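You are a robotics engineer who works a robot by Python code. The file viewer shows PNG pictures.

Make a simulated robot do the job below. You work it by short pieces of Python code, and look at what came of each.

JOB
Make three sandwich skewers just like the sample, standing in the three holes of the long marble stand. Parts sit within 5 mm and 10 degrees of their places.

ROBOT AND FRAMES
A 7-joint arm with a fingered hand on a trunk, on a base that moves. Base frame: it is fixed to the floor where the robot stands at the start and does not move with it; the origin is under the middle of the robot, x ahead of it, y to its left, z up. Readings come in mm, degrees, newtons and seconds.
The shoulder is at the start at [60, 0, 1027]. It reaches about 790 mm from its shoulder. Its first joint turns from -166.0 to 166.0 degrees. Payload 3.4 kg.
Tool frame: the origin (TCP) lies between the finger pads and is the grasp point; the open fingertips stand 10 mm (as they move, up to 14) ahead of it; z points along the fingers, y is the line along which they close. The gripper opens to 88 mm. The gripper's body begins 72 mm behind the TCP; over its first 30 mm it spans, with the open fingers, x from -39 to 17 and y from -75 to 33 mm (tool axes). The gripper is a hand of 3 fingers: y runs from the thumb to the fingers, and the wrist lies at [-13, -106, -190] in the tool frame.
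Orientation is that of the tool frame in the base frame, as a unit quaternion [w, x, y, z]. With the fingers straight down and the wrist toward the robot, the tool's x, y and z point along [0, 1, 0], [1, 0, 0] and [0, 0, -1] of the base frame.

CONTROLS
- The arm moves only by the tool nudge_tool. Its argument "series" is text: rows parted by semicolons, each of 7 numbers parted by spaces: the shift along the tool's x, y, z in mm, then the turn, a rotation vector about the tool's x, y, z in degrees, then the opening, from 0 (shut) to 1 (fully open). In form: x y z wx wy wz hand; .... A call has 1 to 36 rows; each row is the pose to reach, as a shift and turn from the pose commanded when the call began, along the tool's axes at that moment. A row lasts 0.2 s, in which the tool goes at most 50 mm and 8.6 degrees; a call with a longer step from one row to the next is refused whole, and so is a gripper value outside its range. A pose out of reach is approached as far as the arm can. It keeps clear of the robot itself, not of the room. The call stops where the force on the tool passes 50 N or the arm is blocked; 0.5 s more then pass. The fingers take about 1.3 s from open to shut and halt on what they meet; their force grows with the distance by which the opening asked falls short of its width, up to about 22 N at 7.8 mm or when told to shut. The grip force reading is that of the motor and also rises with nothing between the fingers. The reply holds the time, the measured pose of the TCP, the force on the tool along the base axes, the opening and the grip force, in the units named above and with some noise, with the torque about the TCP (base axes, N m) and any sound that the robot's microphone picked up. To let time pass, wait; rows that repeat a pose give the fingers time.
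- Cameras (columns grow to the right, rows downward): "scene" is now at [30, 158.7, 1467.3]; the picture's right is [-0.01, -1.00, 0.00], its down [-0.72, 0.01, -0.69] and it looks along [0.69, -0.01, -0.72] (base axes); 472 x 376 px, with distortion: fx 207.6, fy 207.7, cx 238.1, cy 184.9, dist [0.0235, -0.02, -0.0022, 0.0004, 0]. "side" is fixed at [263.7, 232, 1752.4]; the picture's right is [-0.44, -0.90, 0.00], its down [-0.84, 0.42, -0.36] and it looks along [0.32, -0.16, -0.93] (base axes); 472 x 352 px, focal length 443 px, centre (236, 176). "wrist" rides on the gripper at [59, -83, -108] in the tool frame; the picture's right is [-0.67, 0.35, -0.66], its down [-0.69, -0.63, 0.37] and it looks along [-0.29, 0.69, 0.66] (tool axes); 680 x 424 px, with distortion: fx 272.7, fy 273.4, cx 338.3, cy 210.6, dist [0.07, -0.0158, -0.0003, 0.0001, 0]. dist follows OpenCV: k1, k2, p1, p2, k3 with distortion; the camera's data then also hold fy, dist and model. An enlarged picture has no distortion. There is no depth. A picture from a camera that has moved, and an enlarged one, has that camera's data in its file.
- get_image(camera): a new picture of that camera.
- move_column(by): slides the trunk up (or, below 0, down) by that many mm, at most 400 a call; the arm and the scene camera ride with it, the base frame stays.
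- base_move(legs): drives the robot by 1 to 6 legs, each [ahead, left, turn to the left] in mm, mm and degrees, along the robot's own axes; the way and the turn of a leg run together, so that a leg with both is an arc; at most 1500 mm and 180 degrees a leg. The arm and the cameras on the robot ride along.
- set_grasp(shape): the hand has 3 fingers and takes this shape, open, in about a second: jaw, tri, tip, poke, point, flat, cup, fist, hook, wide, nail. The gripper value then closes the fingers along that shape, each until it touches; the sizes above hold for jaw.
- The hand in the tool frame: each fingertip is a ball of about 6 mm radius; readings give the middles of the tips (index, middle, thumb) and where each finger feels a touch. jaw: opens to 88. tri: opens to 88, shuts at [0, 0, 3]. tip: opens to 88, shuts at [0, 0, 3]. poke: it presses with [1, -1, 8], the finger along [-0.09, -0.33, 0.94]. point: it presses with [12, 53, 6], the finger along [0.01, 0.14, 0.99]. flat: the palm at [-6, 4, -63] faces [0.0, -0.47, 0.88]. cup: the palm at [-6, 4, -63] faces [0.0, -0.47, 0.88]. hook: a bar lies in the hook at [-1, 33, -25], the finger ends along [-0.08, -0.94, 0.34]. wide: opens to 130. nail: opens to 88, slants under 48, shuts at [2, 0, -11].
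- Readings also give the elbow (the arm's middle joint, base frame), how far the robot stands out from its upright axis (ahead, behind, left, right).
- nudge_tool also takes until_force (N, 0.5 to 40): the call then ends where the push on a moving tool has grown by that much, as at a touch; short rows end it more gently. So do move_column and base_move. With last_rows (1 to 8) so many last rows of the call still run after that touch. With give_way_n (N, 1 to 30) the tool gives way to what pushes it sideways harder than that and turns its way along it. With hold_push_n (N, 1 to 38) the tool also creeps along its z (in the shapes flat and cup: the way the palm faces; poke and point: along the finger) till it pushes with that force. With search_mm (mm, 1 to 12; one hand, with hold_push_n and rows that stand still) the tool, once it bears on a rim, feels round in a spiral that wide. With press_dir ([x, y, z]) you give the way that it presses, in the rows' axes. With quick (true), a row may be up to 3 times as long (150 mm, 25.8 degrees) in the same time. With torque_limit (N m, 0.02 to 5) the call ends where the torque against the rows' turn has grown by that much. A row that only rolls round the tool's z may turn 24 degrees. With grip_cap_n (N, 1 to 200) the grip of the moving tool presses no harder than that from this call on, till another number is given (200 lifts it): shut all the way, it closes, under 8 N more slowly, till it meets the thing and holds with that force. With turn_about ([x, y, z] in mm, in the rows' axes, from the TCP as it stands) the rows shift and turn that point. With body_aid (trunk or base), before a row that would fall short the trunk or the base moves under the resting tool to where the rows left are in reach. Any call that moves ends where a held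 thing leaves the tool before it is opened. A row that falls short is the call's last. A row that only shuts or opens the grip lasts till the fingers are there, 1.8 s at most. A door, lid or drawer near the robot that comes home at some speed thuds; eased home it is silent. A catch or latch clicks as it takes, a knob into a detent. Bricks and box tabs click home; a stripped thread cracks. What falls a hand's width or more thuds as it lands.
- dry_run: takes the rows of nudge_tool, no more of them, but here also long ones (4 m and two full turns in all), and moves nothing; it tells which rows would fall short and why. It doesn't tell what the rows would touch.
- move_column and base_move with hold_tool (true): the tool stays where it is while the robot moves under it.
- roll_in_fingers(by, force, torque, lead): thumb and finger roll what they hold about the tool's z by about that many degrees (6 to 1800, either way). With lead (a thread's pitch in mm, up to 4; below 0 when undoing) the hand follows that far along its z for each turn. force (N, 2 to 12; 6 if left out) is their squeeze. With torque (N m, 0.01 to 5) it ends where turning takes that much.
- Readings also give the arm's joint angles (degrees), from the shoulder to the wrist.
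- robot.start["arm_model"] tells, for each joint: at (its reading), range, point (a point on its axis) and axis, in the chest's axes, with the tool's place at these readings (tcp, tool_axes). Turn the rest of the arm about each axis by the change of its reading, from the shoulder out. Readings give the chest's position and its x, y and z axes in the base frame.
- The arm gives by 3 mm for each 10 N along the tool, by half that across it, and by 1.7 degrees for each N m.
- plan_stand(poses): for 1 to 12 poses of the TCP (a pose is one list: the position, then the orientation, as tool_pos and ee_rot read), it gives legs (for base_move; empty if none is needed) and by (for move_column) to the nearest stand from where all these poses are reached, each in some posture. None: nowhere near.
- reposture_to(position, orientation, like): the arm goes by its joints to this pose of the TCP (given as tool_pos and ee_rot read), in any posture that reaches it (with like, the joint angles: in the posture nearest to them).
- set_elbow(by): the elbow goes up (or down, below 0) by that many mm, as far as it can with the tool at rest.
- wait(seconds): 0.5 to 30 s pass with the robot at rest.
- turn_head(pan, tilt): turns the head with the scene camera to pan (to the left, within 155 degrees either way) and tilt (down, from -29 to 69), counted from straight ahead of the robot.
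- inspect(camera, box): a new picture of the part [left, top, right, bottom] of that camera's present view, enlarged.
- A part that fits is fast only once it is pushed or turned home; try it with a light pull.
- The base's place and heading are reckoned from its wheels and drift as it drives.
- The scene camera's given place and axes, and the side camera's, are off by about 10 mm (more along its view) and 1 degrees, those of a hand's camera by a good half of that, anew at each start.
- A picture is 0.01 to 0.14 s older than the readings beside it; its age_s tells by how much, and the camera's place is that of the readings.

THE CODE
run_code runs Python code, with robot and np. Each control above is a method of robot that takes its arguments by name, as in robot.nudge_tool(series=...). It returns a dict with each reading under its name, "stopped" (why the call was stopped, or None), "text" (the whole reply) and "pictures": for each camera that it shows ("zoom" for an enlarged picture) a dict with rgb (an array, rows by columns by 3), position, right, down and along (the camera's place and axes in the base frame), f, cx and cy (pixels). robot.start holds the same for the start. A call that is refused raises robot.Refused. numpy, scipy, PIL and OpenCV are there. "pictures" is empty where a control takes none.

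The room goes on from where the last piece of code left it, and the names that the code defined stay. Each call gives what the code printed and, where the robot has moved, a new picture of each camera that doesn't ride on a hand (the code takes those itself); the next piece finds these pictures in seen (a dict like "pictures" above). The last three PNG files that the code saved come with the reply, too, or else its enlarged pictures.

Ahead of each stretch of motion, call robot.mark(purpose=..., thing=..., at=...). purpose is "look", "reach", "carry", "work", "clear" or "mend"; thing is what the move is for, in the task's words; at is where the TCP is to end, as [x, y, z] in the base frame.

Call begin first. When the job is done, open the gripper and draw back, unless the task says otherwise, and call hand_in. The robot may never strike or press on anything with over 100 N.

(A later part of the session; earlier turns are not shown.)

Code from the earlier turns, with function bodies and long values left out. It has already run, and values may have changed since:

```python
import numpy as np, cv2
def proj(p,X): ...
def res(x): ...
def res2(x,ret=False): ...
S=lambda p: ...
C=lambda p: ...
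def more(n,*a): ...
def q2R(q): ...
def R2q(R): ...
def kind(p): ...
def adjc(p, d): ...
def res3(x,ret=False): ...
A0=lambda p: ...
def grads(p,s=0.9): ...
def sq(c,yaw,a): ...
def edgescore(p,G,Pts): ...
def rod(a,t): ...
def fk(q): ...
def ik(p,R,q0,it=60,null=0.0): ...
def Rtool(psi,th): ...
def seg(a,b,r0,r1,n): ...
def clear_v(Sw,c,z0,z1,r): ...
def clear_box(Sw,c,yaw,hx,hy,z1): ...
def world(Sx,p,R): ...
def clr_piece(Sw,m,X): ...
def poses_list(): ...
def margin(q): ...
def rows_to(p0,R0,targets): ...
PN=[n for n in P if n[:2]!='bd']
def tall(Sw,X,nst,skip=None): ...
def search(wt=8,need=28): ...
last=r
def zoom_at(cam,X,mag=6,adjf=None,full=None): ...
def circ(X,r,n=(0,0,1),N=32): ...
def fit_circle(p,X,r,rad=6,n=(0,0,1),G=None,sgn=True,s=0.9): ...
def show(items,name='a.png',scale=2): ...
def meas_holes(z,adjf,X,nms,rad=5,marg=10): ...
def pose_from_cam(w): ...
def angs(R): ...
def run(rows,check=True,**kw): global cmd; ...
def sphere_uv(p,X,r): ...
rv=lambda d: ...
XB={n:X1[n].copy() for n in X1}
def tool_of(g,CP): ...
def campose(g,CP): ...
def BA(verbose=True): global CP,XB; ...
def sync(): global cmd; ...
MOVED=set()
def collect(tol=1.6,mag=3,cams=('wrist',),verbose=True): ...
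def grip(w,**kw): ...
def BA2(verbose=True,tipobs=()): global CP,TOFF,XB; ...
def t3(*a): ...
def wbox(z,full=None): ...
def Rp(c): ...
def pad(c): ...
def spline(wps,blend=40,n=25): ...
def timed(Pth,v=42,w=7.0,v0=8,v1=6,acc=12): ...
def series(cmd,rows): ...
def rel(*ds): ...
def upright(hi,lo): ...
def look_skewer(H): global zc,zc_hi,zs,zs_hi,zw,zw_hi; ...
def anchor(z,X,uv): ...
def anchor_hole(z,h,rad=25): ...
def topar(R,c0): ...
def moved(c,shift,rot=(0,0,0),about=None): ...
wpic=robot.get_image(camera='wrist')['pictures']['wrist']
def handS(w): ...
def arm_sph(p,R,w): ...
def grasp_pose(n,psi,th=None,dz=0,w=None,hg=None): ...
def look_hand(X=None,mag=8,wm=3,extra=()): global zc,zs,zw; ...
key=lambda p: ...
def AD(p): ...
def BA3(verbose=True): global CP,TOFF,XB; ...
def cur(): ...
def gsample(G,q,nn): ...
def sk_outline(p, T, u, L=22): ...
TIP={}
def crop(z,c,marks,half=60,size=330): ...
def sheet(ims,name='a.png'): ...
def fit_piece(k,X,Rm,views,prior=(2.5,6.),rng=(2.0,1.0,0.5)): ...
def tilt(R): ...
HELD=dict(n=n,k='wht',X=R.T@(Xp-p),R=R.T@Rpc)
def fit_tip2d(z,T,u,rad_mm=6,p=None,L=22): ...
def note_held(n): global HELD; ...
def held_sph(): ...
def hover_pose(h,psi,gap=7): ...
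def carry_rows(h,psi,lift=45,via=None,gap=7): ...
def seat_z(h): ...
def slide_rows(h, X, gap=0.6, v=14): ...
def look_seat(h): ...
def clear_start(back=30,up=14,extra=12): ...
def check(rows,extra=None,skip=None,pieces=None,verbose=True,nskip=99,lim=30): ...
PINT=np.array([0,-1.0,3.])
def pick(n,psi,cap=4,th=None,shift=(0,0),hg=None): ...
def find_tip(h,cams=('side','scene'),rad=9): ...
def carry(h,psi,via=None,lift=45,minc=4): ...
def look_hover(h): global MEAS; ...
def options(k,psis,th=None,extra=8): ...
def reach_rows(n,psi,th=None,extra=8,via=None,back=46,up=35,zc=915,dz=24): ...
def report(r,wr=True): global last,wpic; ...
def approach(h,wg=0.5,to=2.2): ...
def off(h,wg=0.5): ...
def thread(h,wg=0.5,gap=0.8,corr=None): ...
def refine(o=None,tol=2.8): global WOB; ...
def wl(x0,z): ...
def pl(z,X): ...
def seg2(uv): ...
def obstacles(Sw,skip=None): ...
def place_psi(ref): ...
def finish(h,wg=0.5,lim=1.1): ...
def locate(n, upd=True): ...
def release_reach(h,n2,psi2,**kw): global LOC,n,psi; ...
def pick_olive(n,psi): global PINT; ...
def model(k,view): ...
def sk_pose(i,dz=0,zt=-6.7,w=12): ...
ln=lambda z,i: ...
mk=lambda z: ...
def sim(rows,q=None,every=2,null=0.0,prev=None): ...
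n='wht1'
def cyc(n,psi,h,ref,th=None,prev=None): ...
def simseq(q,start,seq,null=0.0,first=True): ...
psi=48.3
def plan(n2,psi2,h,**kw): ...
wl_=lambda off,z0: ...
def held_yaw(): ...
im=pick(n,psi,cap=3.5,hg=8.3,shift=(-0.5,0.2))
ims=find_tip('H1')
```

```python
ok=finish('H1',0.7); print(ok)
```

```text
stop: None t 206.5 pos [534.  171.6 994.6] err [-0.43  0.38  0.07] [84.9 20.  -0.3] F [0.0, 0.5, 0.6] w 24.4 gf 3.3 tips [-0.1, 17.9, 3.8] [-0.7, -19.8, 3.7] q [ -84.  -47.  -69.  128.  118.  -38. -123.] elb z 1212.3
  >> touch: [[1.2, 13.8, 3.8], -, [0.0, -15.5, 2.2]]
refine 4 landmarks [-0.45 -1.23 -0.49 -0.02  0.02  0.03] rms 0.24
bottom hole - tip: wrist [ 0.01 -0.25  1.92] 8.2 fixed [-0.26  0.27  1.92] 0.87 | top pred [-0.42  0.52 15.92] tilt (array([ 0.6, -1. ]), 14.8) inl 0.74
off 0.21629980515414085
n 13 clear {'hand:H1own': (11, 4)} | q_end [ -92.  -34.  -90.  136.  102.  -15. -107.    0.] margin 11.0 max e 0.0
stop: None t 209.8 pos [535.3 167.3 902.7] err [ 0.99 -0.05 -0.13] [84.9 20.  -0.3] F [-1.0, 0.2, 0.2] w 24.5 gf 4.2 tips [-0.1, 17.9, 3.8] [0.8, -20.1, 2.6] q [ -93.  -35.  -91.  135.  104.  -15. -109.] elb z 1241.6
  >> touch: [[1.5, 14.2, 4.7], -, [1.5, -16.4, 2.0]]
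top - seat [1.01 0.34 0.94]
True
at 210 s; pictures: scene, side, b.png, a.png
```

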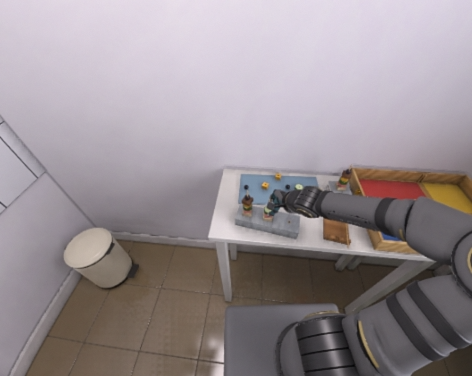

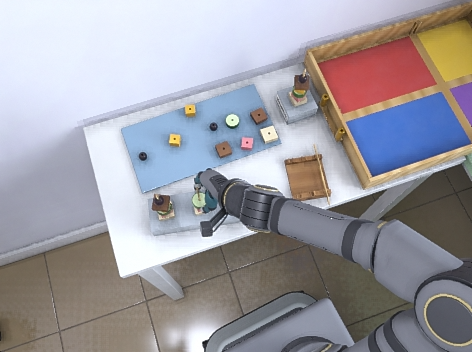

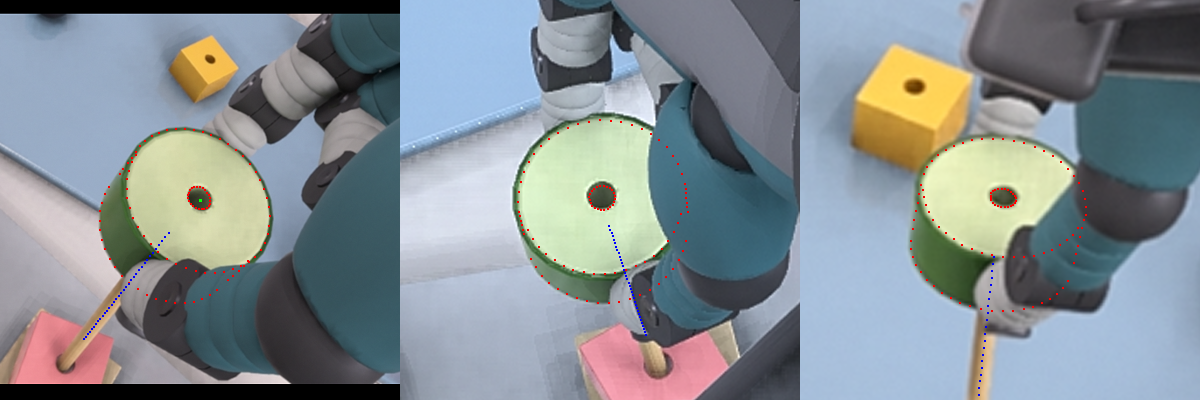

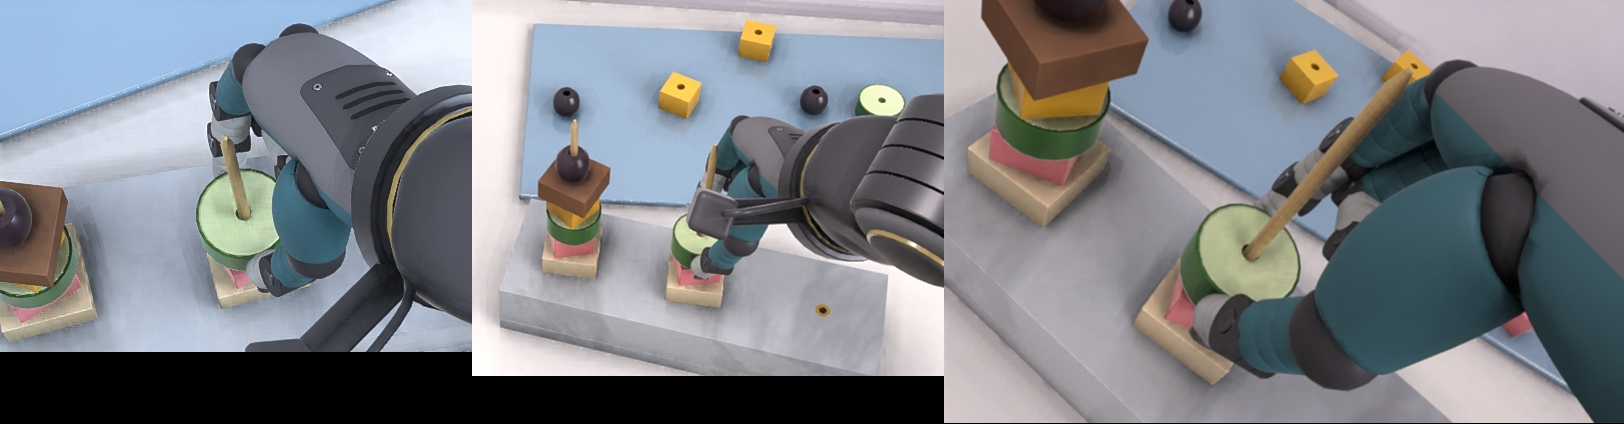

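```python
for ps,th_ in((58.5,18),(58.5,14),(64,16),(68,16),(68,18),(72,18)):
    g=grasp_pose('che0',ps,th=th_,w=32); Sw,q,er=arm_sph(g[:3],Rp(g),32); c_=obstacles(Sw); pc=min((round(clr_piece(Sw,m,XB)),m) for m in PN if m!='che0' and m not in MOVED)
    s=g.copy(); s[3]=ps-17.5; s[:3]=np.r_[XB['H1'][:2],904.3+10]-Rp(s)@PINT; own=obstacles(world(handS(22),s[:3],Rp(s)),'H1')
    print(ps,th_,{k:round(v) for k,v in c_.items() if v<60},pc,'seat',{k:round(v) for k,v in own.items() if v<60})
sync(); rows=plan('che0',66,'H1',th=16,extra=10,back=40,up=38,via=[pad([630,115,935,78,18,34]),pad([697,148,912,68,16,32])])
```

```text
58.5 18 {'table': 9, 'H0': 50, 'H1': 12} (31, 'che1') seat {'stand': 48, 'H0': 40, 'H1': 7}
58.5 14 {'table': 9, 'H0': 45, 'H1': 18} (32, 'che1') seat {'stand': 48, 'H0': 40, 'H1': 7}
64 16 {'table': 9, 'H0': 53, 'H1': 19} (33, 'che1') seat {'stand': 48, 'H0': 41, 'H1': 7}
68 16 {'table': 9, 'H0': 50, 'H1': 23} (34, 'che1') seat {'stand': 48, 'H0': 42, 'H1': 8}
68 18 {'table': 9, 'H0': 50, 'H1': 23} (33, 'che1') seat {'stand': 48, 'H0': 42, 'H1': 7}
72 18 {'table': 9, 'H0': 49, 'H1': 30} (33, 'che1') seat {'stand': 48, 'H0': 43, 'H1': 7}
n 12 clear {'hand:stand': (36, 0), 'hand:H1own': (16, 0), 'hand:pieces': (33, 11), 'hand:H1': (21, 11), 'arm:H1': (27, 11)} | q_end [-144.  -53. -128.   93.   87.  -32.  -85.    0.] margin 12.0 max e 0.0
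every row is in reach
0 [535. 161. 909.  85.  20.  42.   0.] [ -90.  -37.  -88.  135.  105.  -18. -112.] 0.0 [ 180.  -31. 1234.] [ 423.   94. 1083.]
3 [577. 122. 938.  82.  19.  38.   0.] [ -93.  -46.  -89.  123.  110.  -30. -123.] 0.0 [ 190.  -59. 1208.] [ 462.   63. 1113.]
6 [678. 139. 917.  71.  17.  33.   0.] [-126.  -47. -111.  101.   99.  -36. -103.] 0.0 [ 289.  -17. 1194.] [ 556.  111. 1095.]
9 [709. 154. 869.  66.  16.  32.   0.] [-138.  -55. -118.   94.   87.  -39.  -91.] 0.0 [ 331.   -3. 1160.] [ 586.  137. 1048.]
11 [711. 155. 839.  66.  16.  32.   0.] [-139.  -60. -119.   94.   81.  -38.  -87.] 0.0 [ 340.   -6. 1143.] [ 587.  139. 1018.]
at 210 s; pictures: scene, side
```

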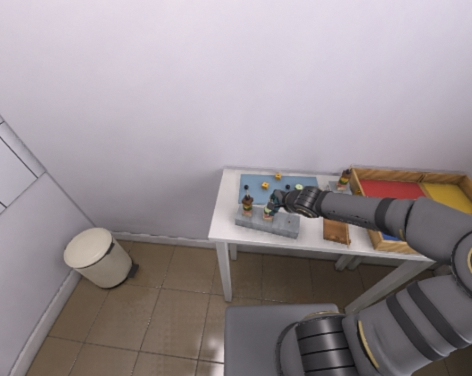

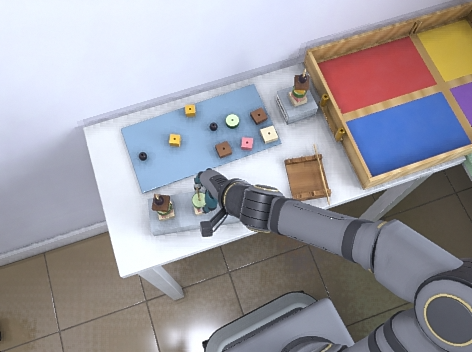

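```python
release_reach('H1','che0',66,th=16,extra=10,back=40,up=38,via=[pad([630,115,935,78,18,34]),pad([697,148,912,68,16,32])])
```

```text
n 11 clear {'hand:H1own': (16, 0), 'hand:H1': (28, 3)} | q_end [-142.  -51. -125.   93.   91.  -34.  -90.    0.] margin 12.0 max e 0.0
stop: None t 211.1 pos [534.9 167.6 902.5] err [-0.66  0.32 -0.47] [84.9 20.  -0.3] F [-0.7, -0.1, -0.4] w 38.9 gf 0.1 tips [0.3, 27.1, 3.6] [-0.7, -27.1, 3.2] q [ -93.  -34.  -91.  135.  104.  -15. -108.] elb z 1241.4
stop: None t 213.8 pos [709.9 153.5 863.4] err [-0.61 -1.23  0.32] [65.8 15.9 -0.1] F [0.8, 0.2, -0.8] w 31.5 gf 0.0 tips [-0.6, 21.8, 4.1] [-0.2, -22.8, 2.1] q [-140.  -55. -121.   94.   88.  -37.  -90.] elb z 1165.0
refine 2 landmarks [ 1.1  -1.13 -0.39 -0.01 -0.    0.05] rms 0.16
target che0 seen at [-0.04  0.12] score 8.1 (array([-0.8,  0.7]), -31.3) inl 0.88
at 214 s; pictures: scene, side, a.png
```

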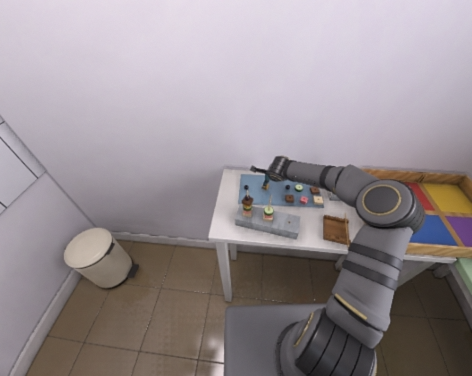

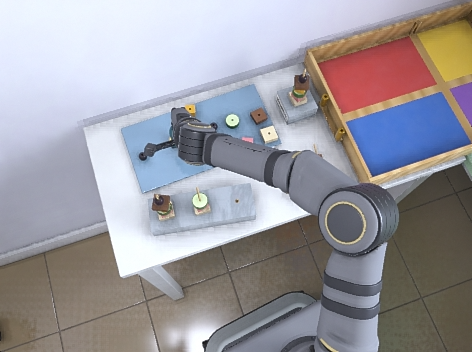

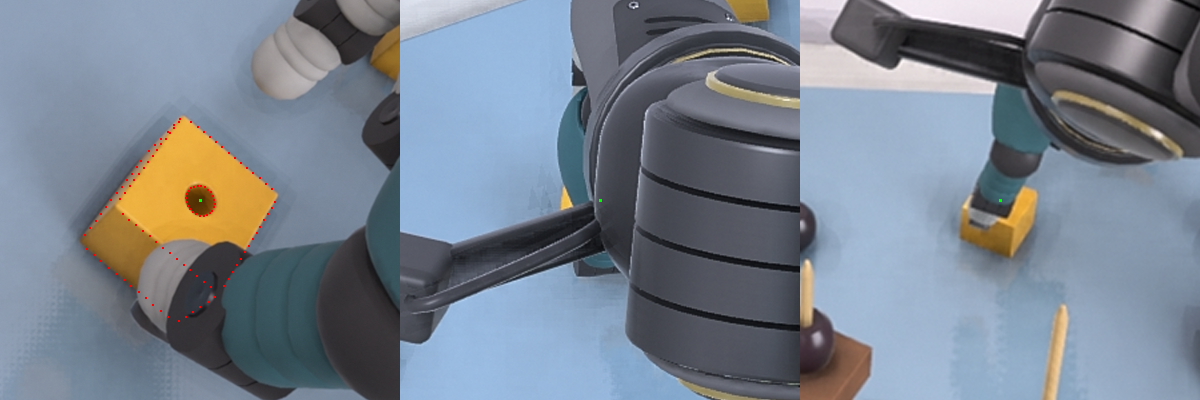

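```python
im=pick(n,psi,th=16); im2=held_yaw(); ims=find_tip('H1'); sheet([im,im2]+ims,'b.png'); pp=place_psi(45); print(pp)
for lf in (45,70):
    rows=carry_rows('H1',pp,lift=lf); w_=check(rows,held_sph(),pieces=n,skip='H1',nskip=-3,lim=45)
```

```text
descend [  0.41  -0.63 -23.77   0.     0.  ]
stop: None t 216.3 pos [709.7 154.3 837.9] err [-0.81 -0.43 -1.18] [65.8 15.9 -0.1] F [0.3, 0.0, 0.4] w 17.6 gf 3.7 tips [-0.8, 12.1, 4.2] [0.1, -18.2, 2.2] q [-139.  -59. -120.   93.   81.  -38.  -87.] elb z 1143.2
  >> touch: [[0.0, 9.3, 4.4], -, [0.5, -13.4, 2.2]]
refine 2 landmarks [ 1.72 -0.06  0.13 -0.02  0.    0.06] rms 0.3
held [ 3.26 -2.71 -5.41] moved by [-0.85  0.72] score 6.3
held tilt, yaw (array([-0.3,  0.6]), -29.0) was -31.5 inl 0.85
tip H1 [  1.63   0.39 120.3 ] agree True {'side': ([1.81, 0.42], 4.6), 'scene': ([1.29, 0.34], 5.0)}
45.7
n 12 clear {'hand:H1': (23, 0), 'hand:pieces': (36, 0), 'arm:H1': (29, 0), 'held:H1': (23, 8), 'hand:H1own': (12, 11), 'held:H1own': (5, 11)} | q_end [-90. -30. -63. 128. 109. -58. -70.   0.] margin 19.0 max e 0.0
n 12 clear {'hand:H1': (23, 0), 'hand:pieces': (36, 0), 'arm:H1': (29, 0), 'held:H1': (23, 8), 'hand:H1own': (12, 11), 'held:H1own': (5, 11)} | q_end [-90. -29. -63. 128. 109. -58. -70.   0.] margin 19.0 max e 0.0
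at 216 s; pictures: scene, side, b.png
```

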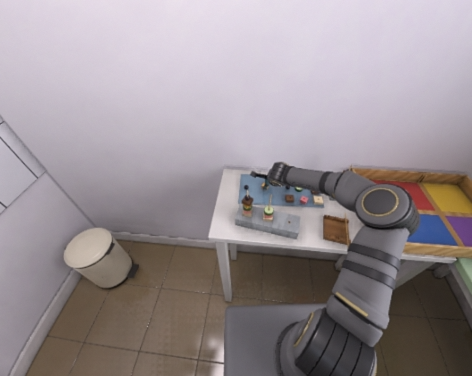

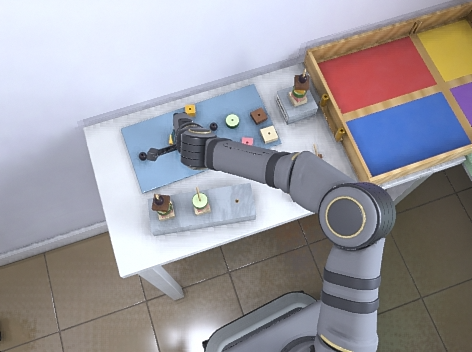

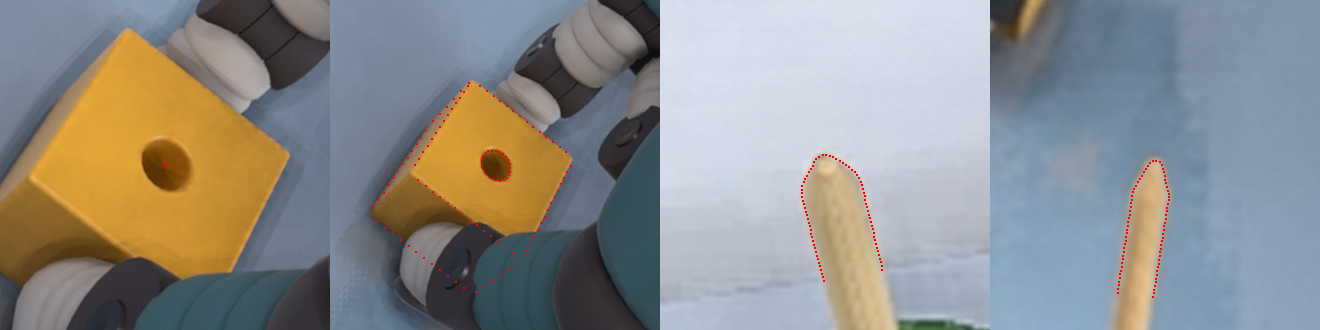

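```python
carry('H1',pp)
```

```text
n 12 clear {'hand:H1': (23, 0), 'arm:H1': (29, 0), 'held:H1': (23, 8), 'hand:H1own': (12, 11), 'held:H1own': (5, 11)} | q_end [-90. -30. -63. 128. 109. -58. -70.   0.] margin 19.0 max e 0.0
stop: None t 219.2 pos [ 535.2  166.3 1000.2] err [-0.33 -0.51  0.7 ] [45.6 16.1  0.3] F [0.2, 0.1, -0.5] w 16.5 gf 4.4 tips [-0.8, 12.1, 4.2] [-0.1, -16.9, 2.5] q [-90. -30. -63. 128. 108. -58. -70.] elb z 1262.1
  >> touch: [[-0.4, 8.9, 3.5], -, [0.1, -13.1, 1.6]]
refine 7 landmarks [ 0.89 -0.77 -0.11 -0.01 -0.01  0.03] rms 0.18
bottom hole - tip: wrist [-0.44 -0.66  7.76] 8.7 fixed [-0.08 -1.13  7.76] 0.9 | top pred [-0.53 -0.45 25.76] tilt (array([0.3, 0.3]), -48.8) inl 0.85
at 219 s; pictures: scene, side, a.png
```

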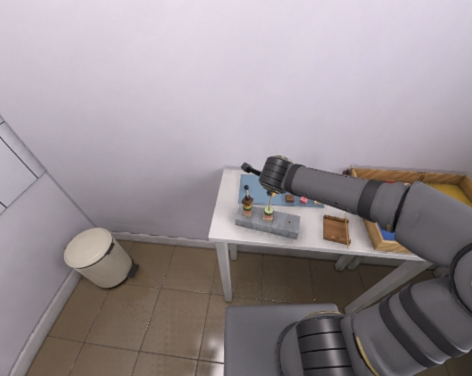

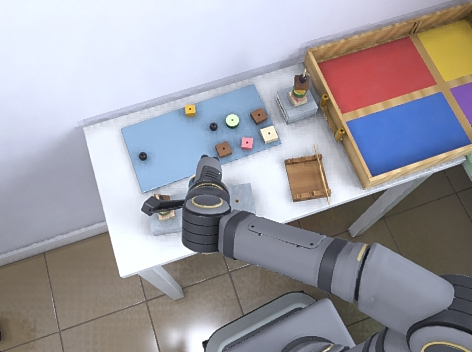

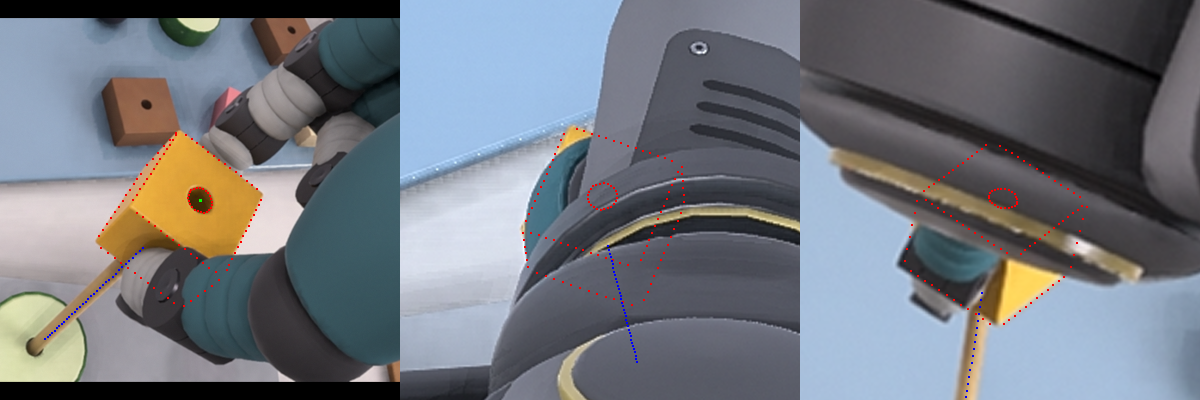

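```python
def shaft_check(h,d0=14,d1=55,name='b.png'):
    T=TIP[h]; u=(XB[h]-[0,0,13]-T); u/=np.linalg.norm(u); Xm=T+u*(d0+d1)/2; z=zoom_at('wrist',Xm,6,AD,wpic); p=AD(z)
    nv=np.cross(u,Xm-p['position']); nv/=np.linalg.norm(nv); ss=np.linspace(d0,d1,30); G=grads(z,0.8); best=[]
    A=lambda o:proj(p,T+np.outer(ss,u)+nv*o); nn=A(1)-A(0); nn/=np.linalg.norm(nn,axis=1,keepdims=True); os_=np.arange(-3,3.01,.05)
    sc=[sum(np.sqrt(np.linalg.norm(gsample(G,A(o+s)[None],nn[None]),axis=-1)).mean() for s in(-2,2)) for o in os_]; o=os_[int(np.argmax(sc))]
    show([(z,[(A(-2)[[0,-1]],(0,0,255)),(A(2)[[0,-1]],(0,0,255)),(A(o-2)[[0,-1]],(255,0,0)),(A(o+2)[[0,-1]],(255,0,0))])],name,1)
    print('shaft seen',round(o,2),'mm along',nv.round(2)); return o,nv
o,nv=shaft_check('H1')
```

```text
shaft seen -0.3 mm along [-0.89 -0.46  0.01]
at 219 s; pictures: b.png
```

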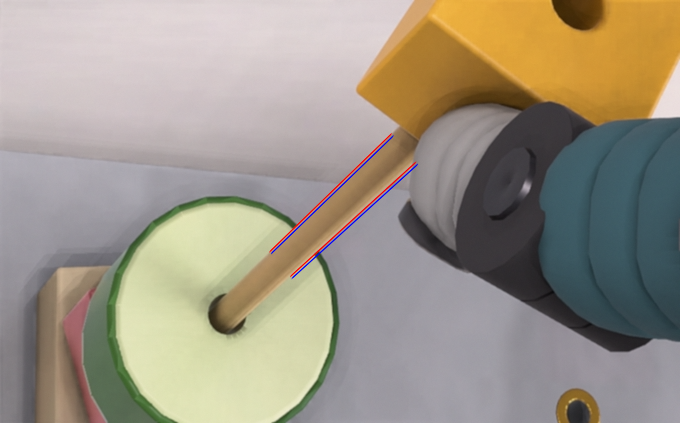

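```python
ok=finish('H1',0.0); print(ok)
```

```text
n 13 clear {'hand:H1own': (5, 4)} | q_end [-103.  -16.  -85.  135.  101.  -40.  -54.    0.] margin 12.0 max e 0.0
stop: None t 222.2 pos [532.6 165.7 917.2] err [-1.22 -0.91  0.19] [45.6 16.1  0.2] F [-0.6, 0.6, 0.1] w 16.5 gf 4.1 tips [-0.8, 12.1, 4.2] [-0.1, -16.9, 2.5] q [-103.  -16.  -84.  135.  100.  -40.  -54.] elb z 1277.4
  >> touch: [[0.2, 8.8, 4.4], -, [-0.2, -12.6, 1.8]]
top - seat [-1.54  0.09  1.6 ]
True
at 222 s; pictures: scene, side, b.png, a.png
```

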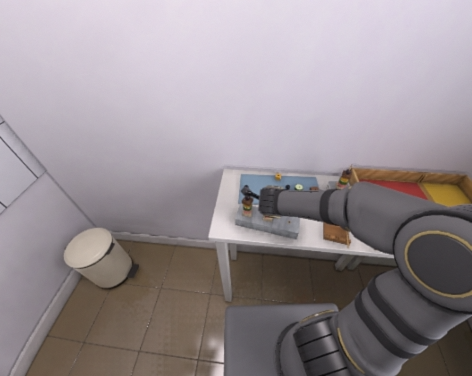

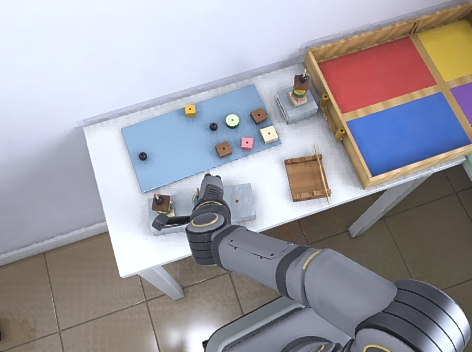

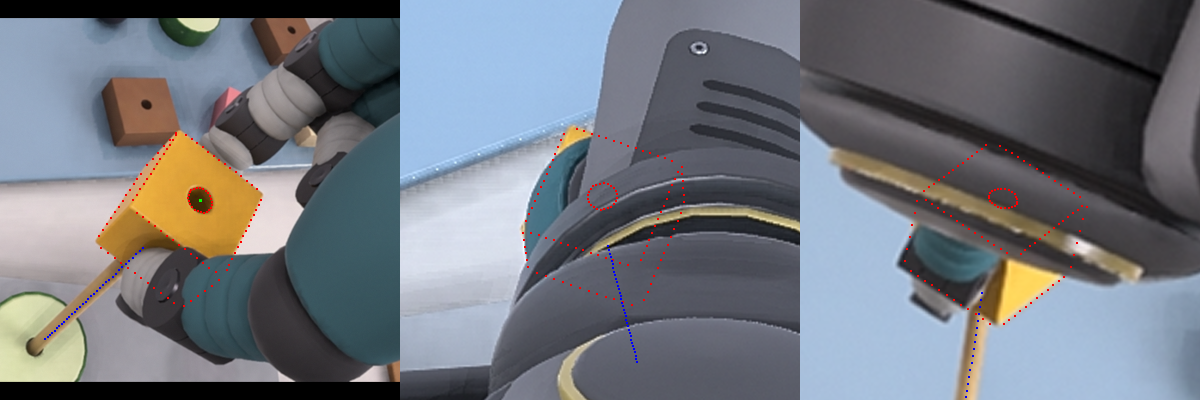

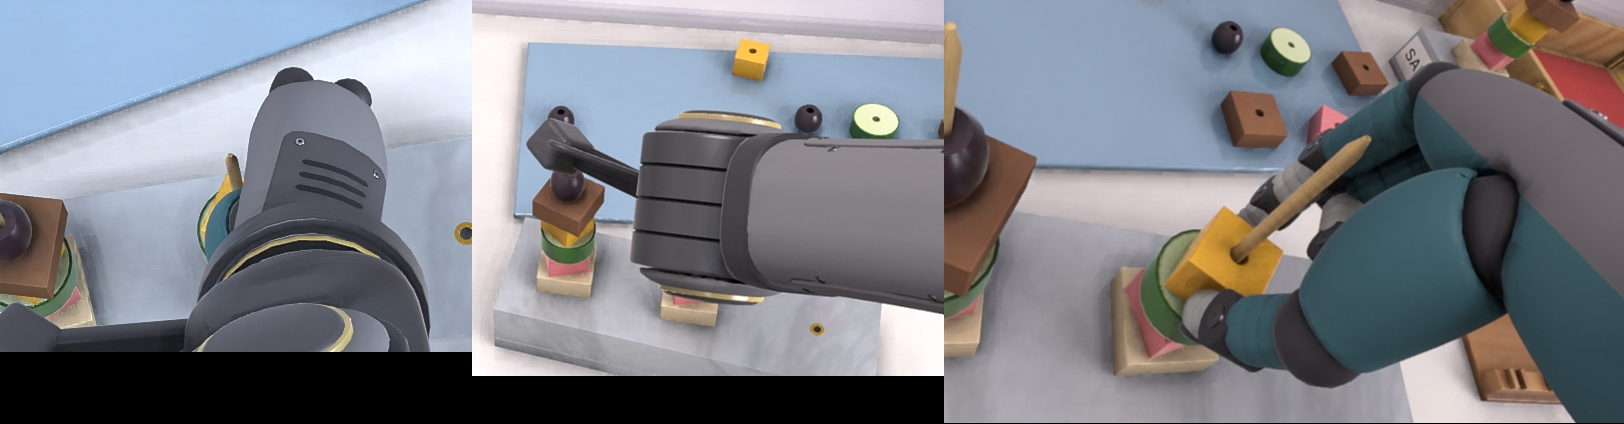

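```python
for ps,th_ in((92.3,10),(86,10),(82,10),(82,12),(79,12),(76,12),(2.3,10),(2.3,15),(2.3,20),(10,15),(14,15)):
    g=grasp_pose('brn2',ps,th=th_,w=38); Sw,q,er=arm_sph(g[:3],Rp(g),38); c_=obstacles(Sw); pc=sorted((round(clr_piece(Sw,m,XB)),m) for m in PN if m!='brn2' and m not in MOVED)[:2]
    s=g.copy(); s[3]=57; s[:3]=np.r_[XB['H1'][:2],922.3+8.8]-Rp(s)@PINT; own=obstacles(world(handS(30),s[:3],Rp(s)),'H1')
    print(ps,th_,{k:round(v) for k,v in c_.items() if v<60},pc,'seat',{k:round(v) for k,v in own.items() if v<60})
print(PINT)
```

```text
92.3 10 {'sample': 16, 'table': 7, 'rack': 57} [(4, 'wht2'), (40, 'cuc2')] seat {'H0': 44, 'H1': 5}
86 10 {'sample': 21, 'table': 7, 'rack': 56} [(3, 'wht2'), (38, 'ham1')] seat {'H0': 44, 'H1': 5}
82 10 {'sample': 22, 'table': 7, 'rack': 56} [(3, 'wht2'), (37, 'ham1')] seat {'H0': 44, 'H1': 5}
82 12 {'sample': 19, 'table': 7, 'rack': 56} [(3, 'wht2'), (37, 'ham1')] seat {'H0': 44, 'H1': 6}
79 12 {'sample': 20, 'table': 7, 'rack': 56} [(3, 'wht2'), (36, 'ham1')] seat {'H0': 44, 'H1': 6}
76 12 {'sample': 21, 'table': 7, 'rack': 56} [(3, 'wht2'), (35, 'ham1')] seat {'H0': 44, 'H1': 6}
2.3 10 {'sample': 10, 'table': 7} [(17, 'cuc2'), (27, 'wht2')] seat {'H0': 44, 'H1': 5}
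2.3 15 {'sample': 10, 'table': 7} [(17, 'cuc2'), (26, 'wht2')] seat {'H0': 44, 'H1': 9}
2.3 20 {'sample': 9, 'table': 7, 'H1': 55} [(18, 'cuc2'), (23, 'wht2')] seat {'H0': 44, 'H1': 11}
10 15 {'sample': 11, 'table': 7} [(20, 'cuc2'), (23, 'wht2')] seat {'H0': 44, 'H1': 9}
14 15 {'sample': 11, 'table': 7} [(21, 'cuc2'), (21, 'wht2')] seat {'H0': 44, 'H1': 9}
[ 0. -1.  3.]
at 222 s; pictures: none, as the robot has not moved
```

```python
sync(); via=[pad([560,85,952,60,14,36]),pad([668,-22,915,84,10,37])]
rows=plan('brn2',87,'H1',th=10,extra=7.5,back=38,up=30,via=via)
```

```text
n 13 clear {'hand:sample': (20, 12), 'hand:H1own': (14, 0), 'hand:pieces': (3, 12), 'hand:H1': (29, 3)} | q_end [-111.  -77. -104.   82.  105.  -40. -165.    0.] margin 7.0 max e 0.0
every row is in reach
0 [527. 161. 924.  46.  16.  34.   0.] [-95. -20. -77. 136. 100. -43. -56.] 0.0 [ 186.   49. 1274.] [ 406.  189. 1103.]
3 [548.  97. 950.  57.  14.  35.   0.] [-85. -36. -77. 131.  99. -43. -85.] 0.0 [ 165.  -24. 1242.] [ 427.  105. 1131.]
6 [629.  17. 928.  75.  11.  37.   0.] [-100.  -56.  -96.  106.  103.  -41. -131.] 0.0 [ 217.  -83. 1169.] [ 514.   -5. 1112.]
9 [677. -37. 881.  86.  10.  37.   0.] [-109.  -73. -100.   85.  106.  -44. -161.] 0.0 [ 258. -100. 1097.] [ 568.  -75. 1066.]
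12 [682. -45. 838.  87.  10.  38.   0.] [-111.  -78. -103.   82.  105.  -41. -164.] 0.0 [ 266. -102. 1074.] [ 574.  -85. 1022.]
at 222 s; pictures: scene, side
```

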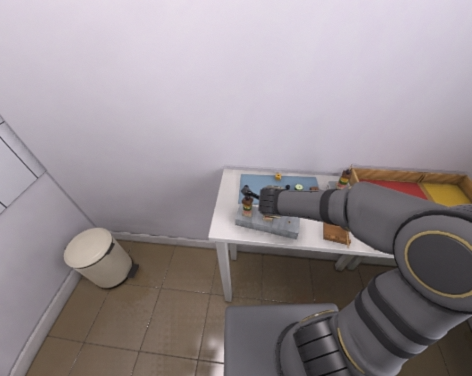

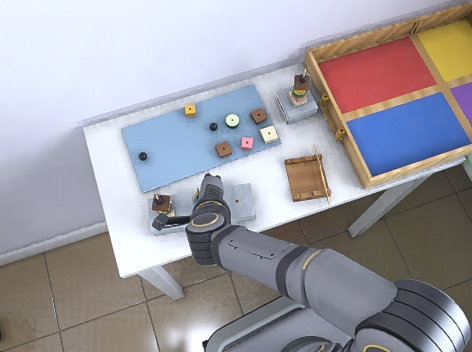

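```python
release_reach('H1','brn2',85,th=10,extra=7.5,back=38,up=30,via=[pad([560,85,952,60,14,36]),pad([668,-22,915,82,10,37.5])])
p,R=cur(); zw=zoom_at('wrist',XB['brn2']+[-20,-20,20],1.3,AD,wpic); show([(zw,[])],'b.png',1)
```

```text
n 12 clear {'hand:sample': (22, 11), 'hand:H1own': (14, 0), 'hand:pieces': (16, 11), 'hand:H1': (29, 3)} | q_end [-110.  -74. -103.   83.  106.  -42. -161.    0.] margin 8.0 max e 0.0
stop: None t 223.6 pos [533.1 165.3 916.9] err [ 0.73 -1.2  -0.9 ] [45.5 16.   0.1] F [-0.3, 0.1, 1.0] w 32.3 gf 0.0 tips [-0.2, 23.2, 4.0] [-0.4, -24.2, 3.1] q [-103.  -16.  -85.  135.  100.  -40.  -54.] elb z 1277.4
stop: None t 226.7 pos [684.2 -45.2 859.8] err [ 1.95 -0.13 -2.01] [84.5 10.2  0.2] F [0.5, -0.2, -0.6] w 37.4 gf 0.1 tips [0.2, 25.3, 3.3] [0.0, -25.0, 3.1] q [-110.  -75. -102.   82.  105.  -42. -161.] elb z 1090.4
refine 5 landmarks [ 1.27 -0.58 -0.03 -0.3   0.01  0.06] rms 0.72
target brn2 seen at [0.18 0.01] score 6.6 (array([-0.7,  0.6]), 2.4) inl 0.87
at 227 s; pictures: scene, side, a.png, b.png
```

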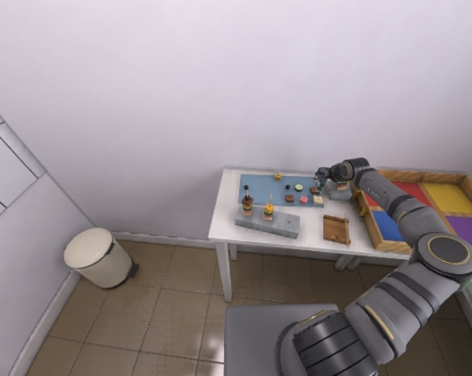

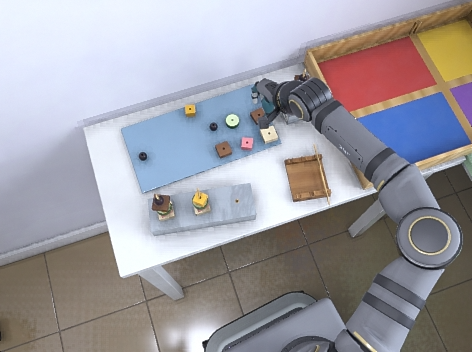

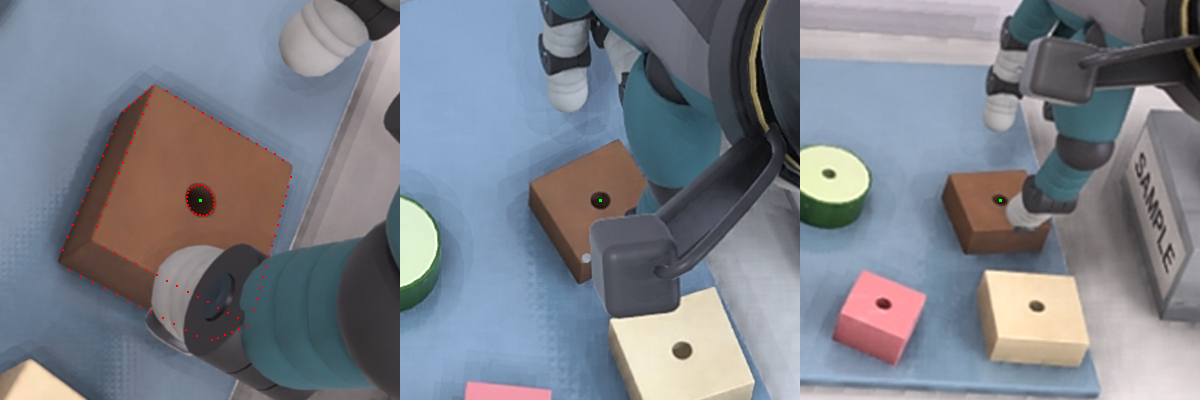

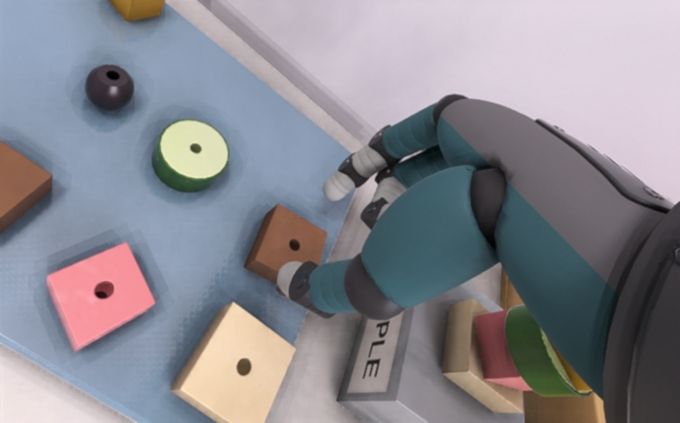

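```python
im=pick(n,psi,th=10,shift=(1.5,0),hg=9.3); im2=held_yaw(); ims=find_tip('H1'); sheet([im,im2]+ims,'b.png'); pp=place_psi(55); print(pp)
assert last['width']>22
carry('H1',pp)
```

```text
descend [ -0.84  -0.23 -22.31   0.     0.  ]
stop: None t 229.4 pos [683.5 -45.5 839.4] err [-0.25 -0.43  1.09] [84.5 10.2  0.2] F [0.5, -1.1, 0.1] w 27.3 gf 4.1 tips [0.1, 19.9, 2.7] [0.8, -18.4, 3.0] q [-112.  -73. -108.   82.  108.  -37. -162.] elb z 1088.6
  >> touch: [[0.4, 15.9, 2.3], -, [0.6, -15.0, 3.2]]
refine 4 landmarks [ 0.98 -0.56 -0.5  -0.03  0.03 -0.1 ] rms 0.8
held [ 1.58 -0.4  -0.73] moved by [1.82 0.48] score 6.1
held tilt, yaw (array([-0.4,  0.5]), 0.0) was 2.3 inl 0.89
tip H1 [ -0.17  -0.28 120.3 ] agree True {'side': ([-0.11, -0.27], 4.7), 'scene': ([-0.28, -0.29], 5.0)}
51.6
n 13 clear {'hand:sample': (21, 0), 'hand:H1': (24, 9), 'hand:pieces': (10, 0), 'held:H1': (22, 9), 'held:pieces': (21, 0), 'hand:H1own': (18, 12), 'held:H1own': (5, 12)} | q_end [-83. -22. -59. 125. 119. -54. -84.   0.] margin 10.0 max e 0.0
stop: None t 232.5 pos [529.3 168.9 999.1] err [-3.07  1.05 -1.51] [51.6 10.   0.1] F [0.0, -1.0, 0.1] w 27.1 gf 4.2 tips [1.3, 19.7, 2.7] [0.8, -18.4, 3.0] q [-84. -22. -60. 126. 118. -54. -83.] elb z 1274.3
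  >> touch: [[0.5, 15.7, 2.5], -, [1.7, -13.9, 3.2]]
refine 4 landmarks [ 2.15 -1.63  0.74 -0.03 -0.03 -0.01] rms 0.08
bottom hole - tip: wrist [-0.91  0.08  7.06] 6.6 fixed [-0.58  0.17  7.06] 0.9 | top pred [-1.02  0.72 21.06] tilt (array([0.1, 0.7]), -32.8) inl 0.9
at 232 s; pictures: scene, side, b.png, a.png
```

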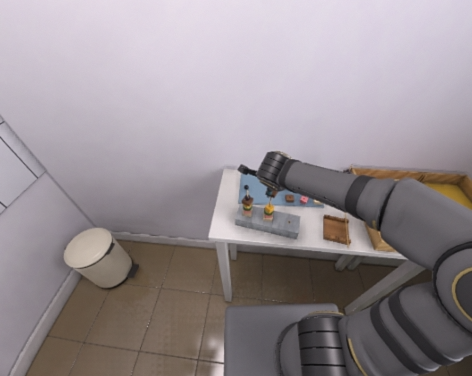

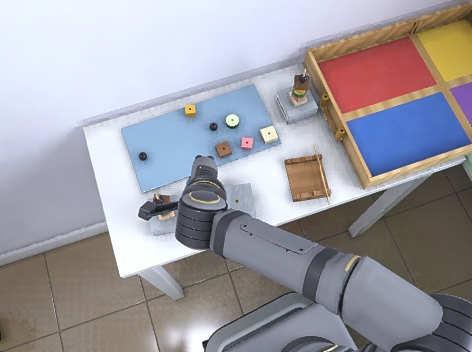

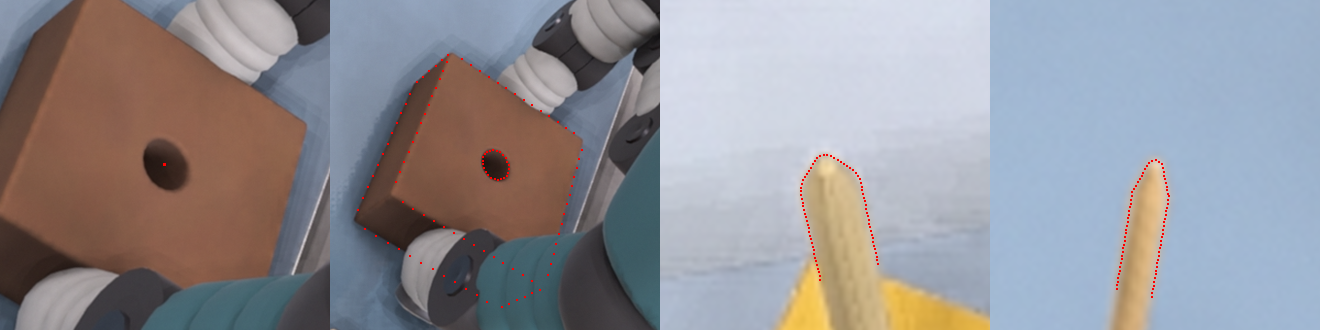

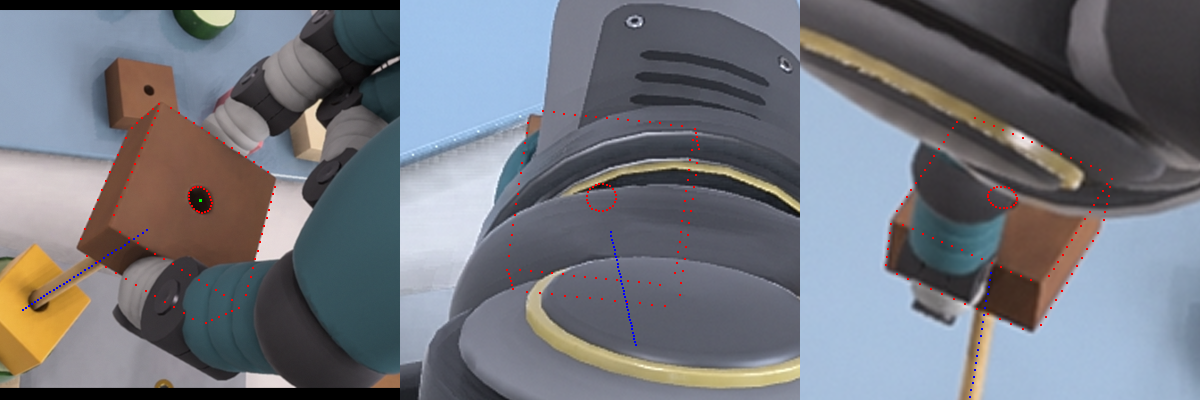

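```python
o,nv=shaft_check('H1',d0=24,d1=48,name='c.png')
if abs(o)<0.8: ok=finish('H1',0.2); print(ok)
```

```text
shaft seen -0.2 mm along [-0.9  -0.43 -0.  ]
n 11 clear {'hand:H1own': (6, 10)} | q_end [-89.  -9. -71. 132. 117. -37. -75.   0.] margin 15.0 max e 0.0
stop: None t 235.3 pos [532.8 167.6 935.7] err [ 0.43 -1.15 -0.4 ] [51.6 10.   0.1] F [-0.9, 0.0, 0.0] w 27.1 gf 4.2 tips [0.7, 19.1, 2.9] [0.8, -18.4, 3.0] q [-88.  -8. -71. 131. 118. -36. -76.] elb z 1286.6
  >> touch: [[-0.8, 16.4, 3.2], -, [0.3, -14.3, 2.4]]
top - seat [ 0.05 -0.01  0.23]
True
at 235 s; pictures: scene, side, c.png, b.png, a.png
```

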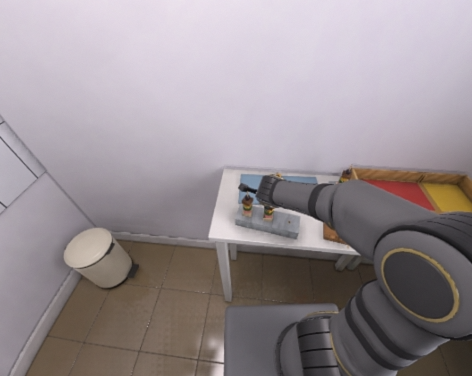

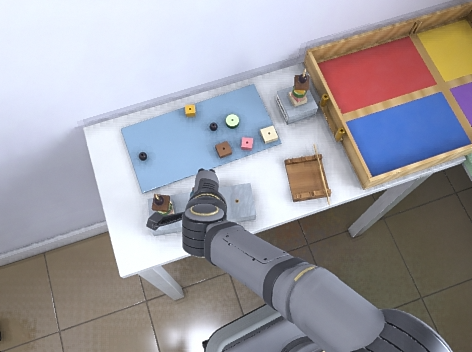

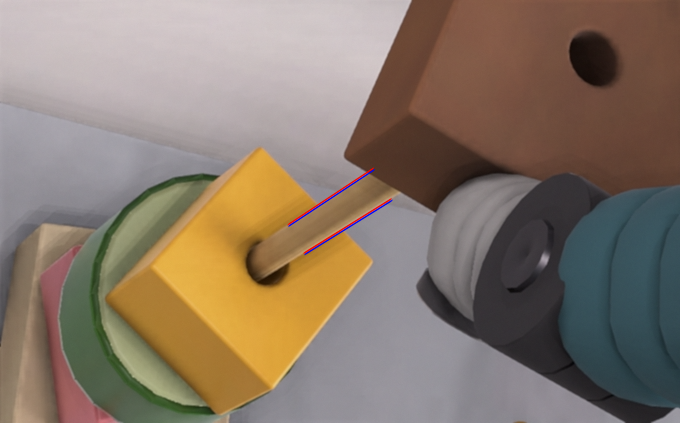

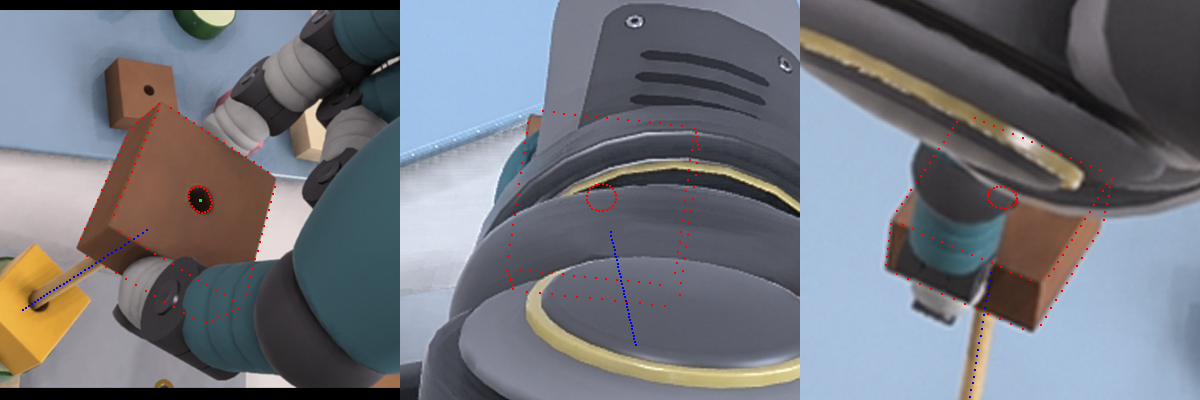

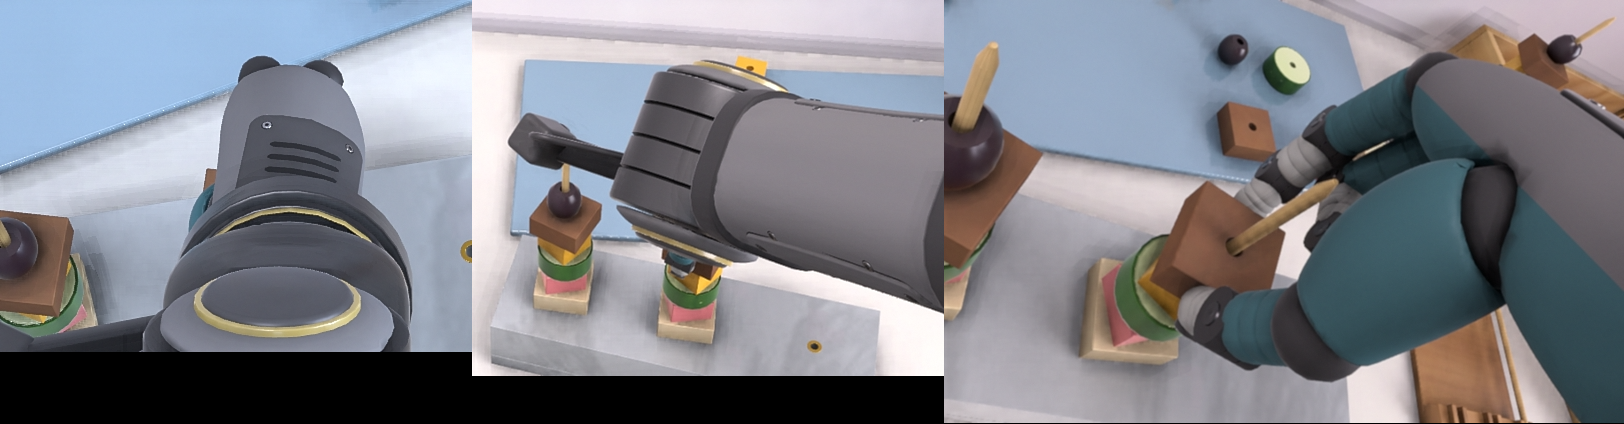

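```python
options('oli',[95,100,105,110,115],extra=10)
sync(); via=[pad([575,95,965,72,13,36]),pad([680,175,935,98,17,31]),pad([704,228,900,104,18,30])]
rows=plan('oli0',105,'H1',extra=10,back=38,up=30,via=via)
```

```text
oli0 95: pc 99  tall 28 wall 86 | 100: pc 99  tall 26 wall 85 | 105: pc 99  tall 26 wall 84 | 110: pc 99  tall 27 wall 84 | 115: pc 99  tall 30 wall 84
oli2 95: pc 17 brn1 tall 81 wall 67 | 100: pc 18 brn1 tall 78 wall 65 | 105: pc 18 cuc2 tall 68 wall 65 | 110: pc 16 cuc2 tall 59 wall 64 | 115: pc 14 cuc2 tall 50 wall 64
n 15 clear {'hand:H0': (26, 14), 'hand:H1own': (9, 0), 'hand:H1': (25, 3), 'arm:H1': (39, 14)} | q_end [-140.  -75. -108.   82.  109.  -35. -153.    0.] margin 9.0 max e 0.0
every row is in reach
0 [528. 163. 941.  52.  10.  42.   0.] [-86. -13. -68. 132. 115. -40. -75.] 0.0 [ 174.   77. 1284.] [ 417.  193. 1126.]
3 [544. 115. 965.  62.  12.  39.   0.] [-81. -30. -72. 130. 109. -40. -96.] 0.0 [ 159.    0. 1258.] [ 427.  119. 1149.]
6 [620. 129. 952.  83.  15.  34.   0.] [-107.  -48.  -93.  112.  109.  -37. -125.] 0.0 [ 233.  -51. 1201.] [ 508.   82. 1132.]
9 [692. 201. 918. 101.  17.  31.   0.] [-130.  -68.  -99.   88.  111.  -42. -149.] 0.0 [ 328.  -38. 1121.] [ 601.  113. 1095.]
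12 [707. 234. 869. 105.  18.  30.   0.] [-138.  -75. -103.   82.  108.  -40. -152.] 0.0 [ 356.  -19. 1089.] [ 622.  139. 1045.]
14 [707. 236. 838. 105.  18.  30.   0.] [-139.  -77. -105.   82.  105.  -37. -152.] 0.0 [ 360.  -18. 1075.] [ 623.  140. 1015.]
at 235 s; pictures: scene, side
```

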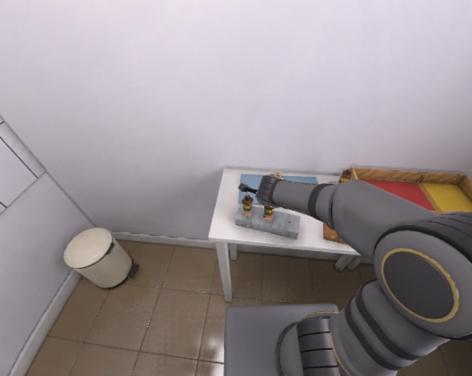

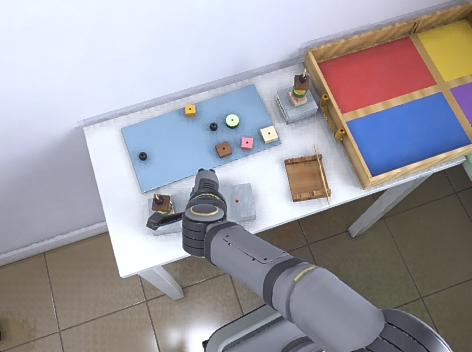

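```python
via=[pad([575,95,965,70,13,36]),pad([680,175,935,92,17,31]),pad([704,228,900,97,18,30])]
release_reach('H1','oli0',98,extra=10,back=38,up=30,via=via)
```

```text
n 13 clear {'hand:H1own': (9, 0), 'hand:H1': (25, 3)} | q_end [-140.  -68. -110.   85.  106.  -33. -139.    0.] margin 13.0 max e 0.0
stop: None t 236.6 pos [533.  167.6 935.8] err [ 0.4  -0.52  0.27] [51.6 10.   0.1] F [-0.6, 0.5, -0.7] w 40.7 gf 0.2 tips [0.2, 26.2, 3.2] [-0.7, -28.4, 2.9] q [-88.  -8. -71. 131. 118. -36. -76.] elb z 1286.6
stop: None t 239.6 pos [707.  236.4 861.7] err [-0.11  1.01 -0.66] [98.2 18.  -0.2] F [0.2, 1.0, -0.1] w 31.6 gf 0.1 tips [-0.2, 21.1, 2.9] [0.5, -20.6, 2.7] q [-140.  -69. -109.   85.  105.  -35. -139.] elb z 1109.1
no landmarks
target oli0 seen at [-0.37  0.28] score 6.8 (array([-0.3,  2.2]), 0.9) inl 0.82
at 240 s; pictures: scene, side, a.png
```

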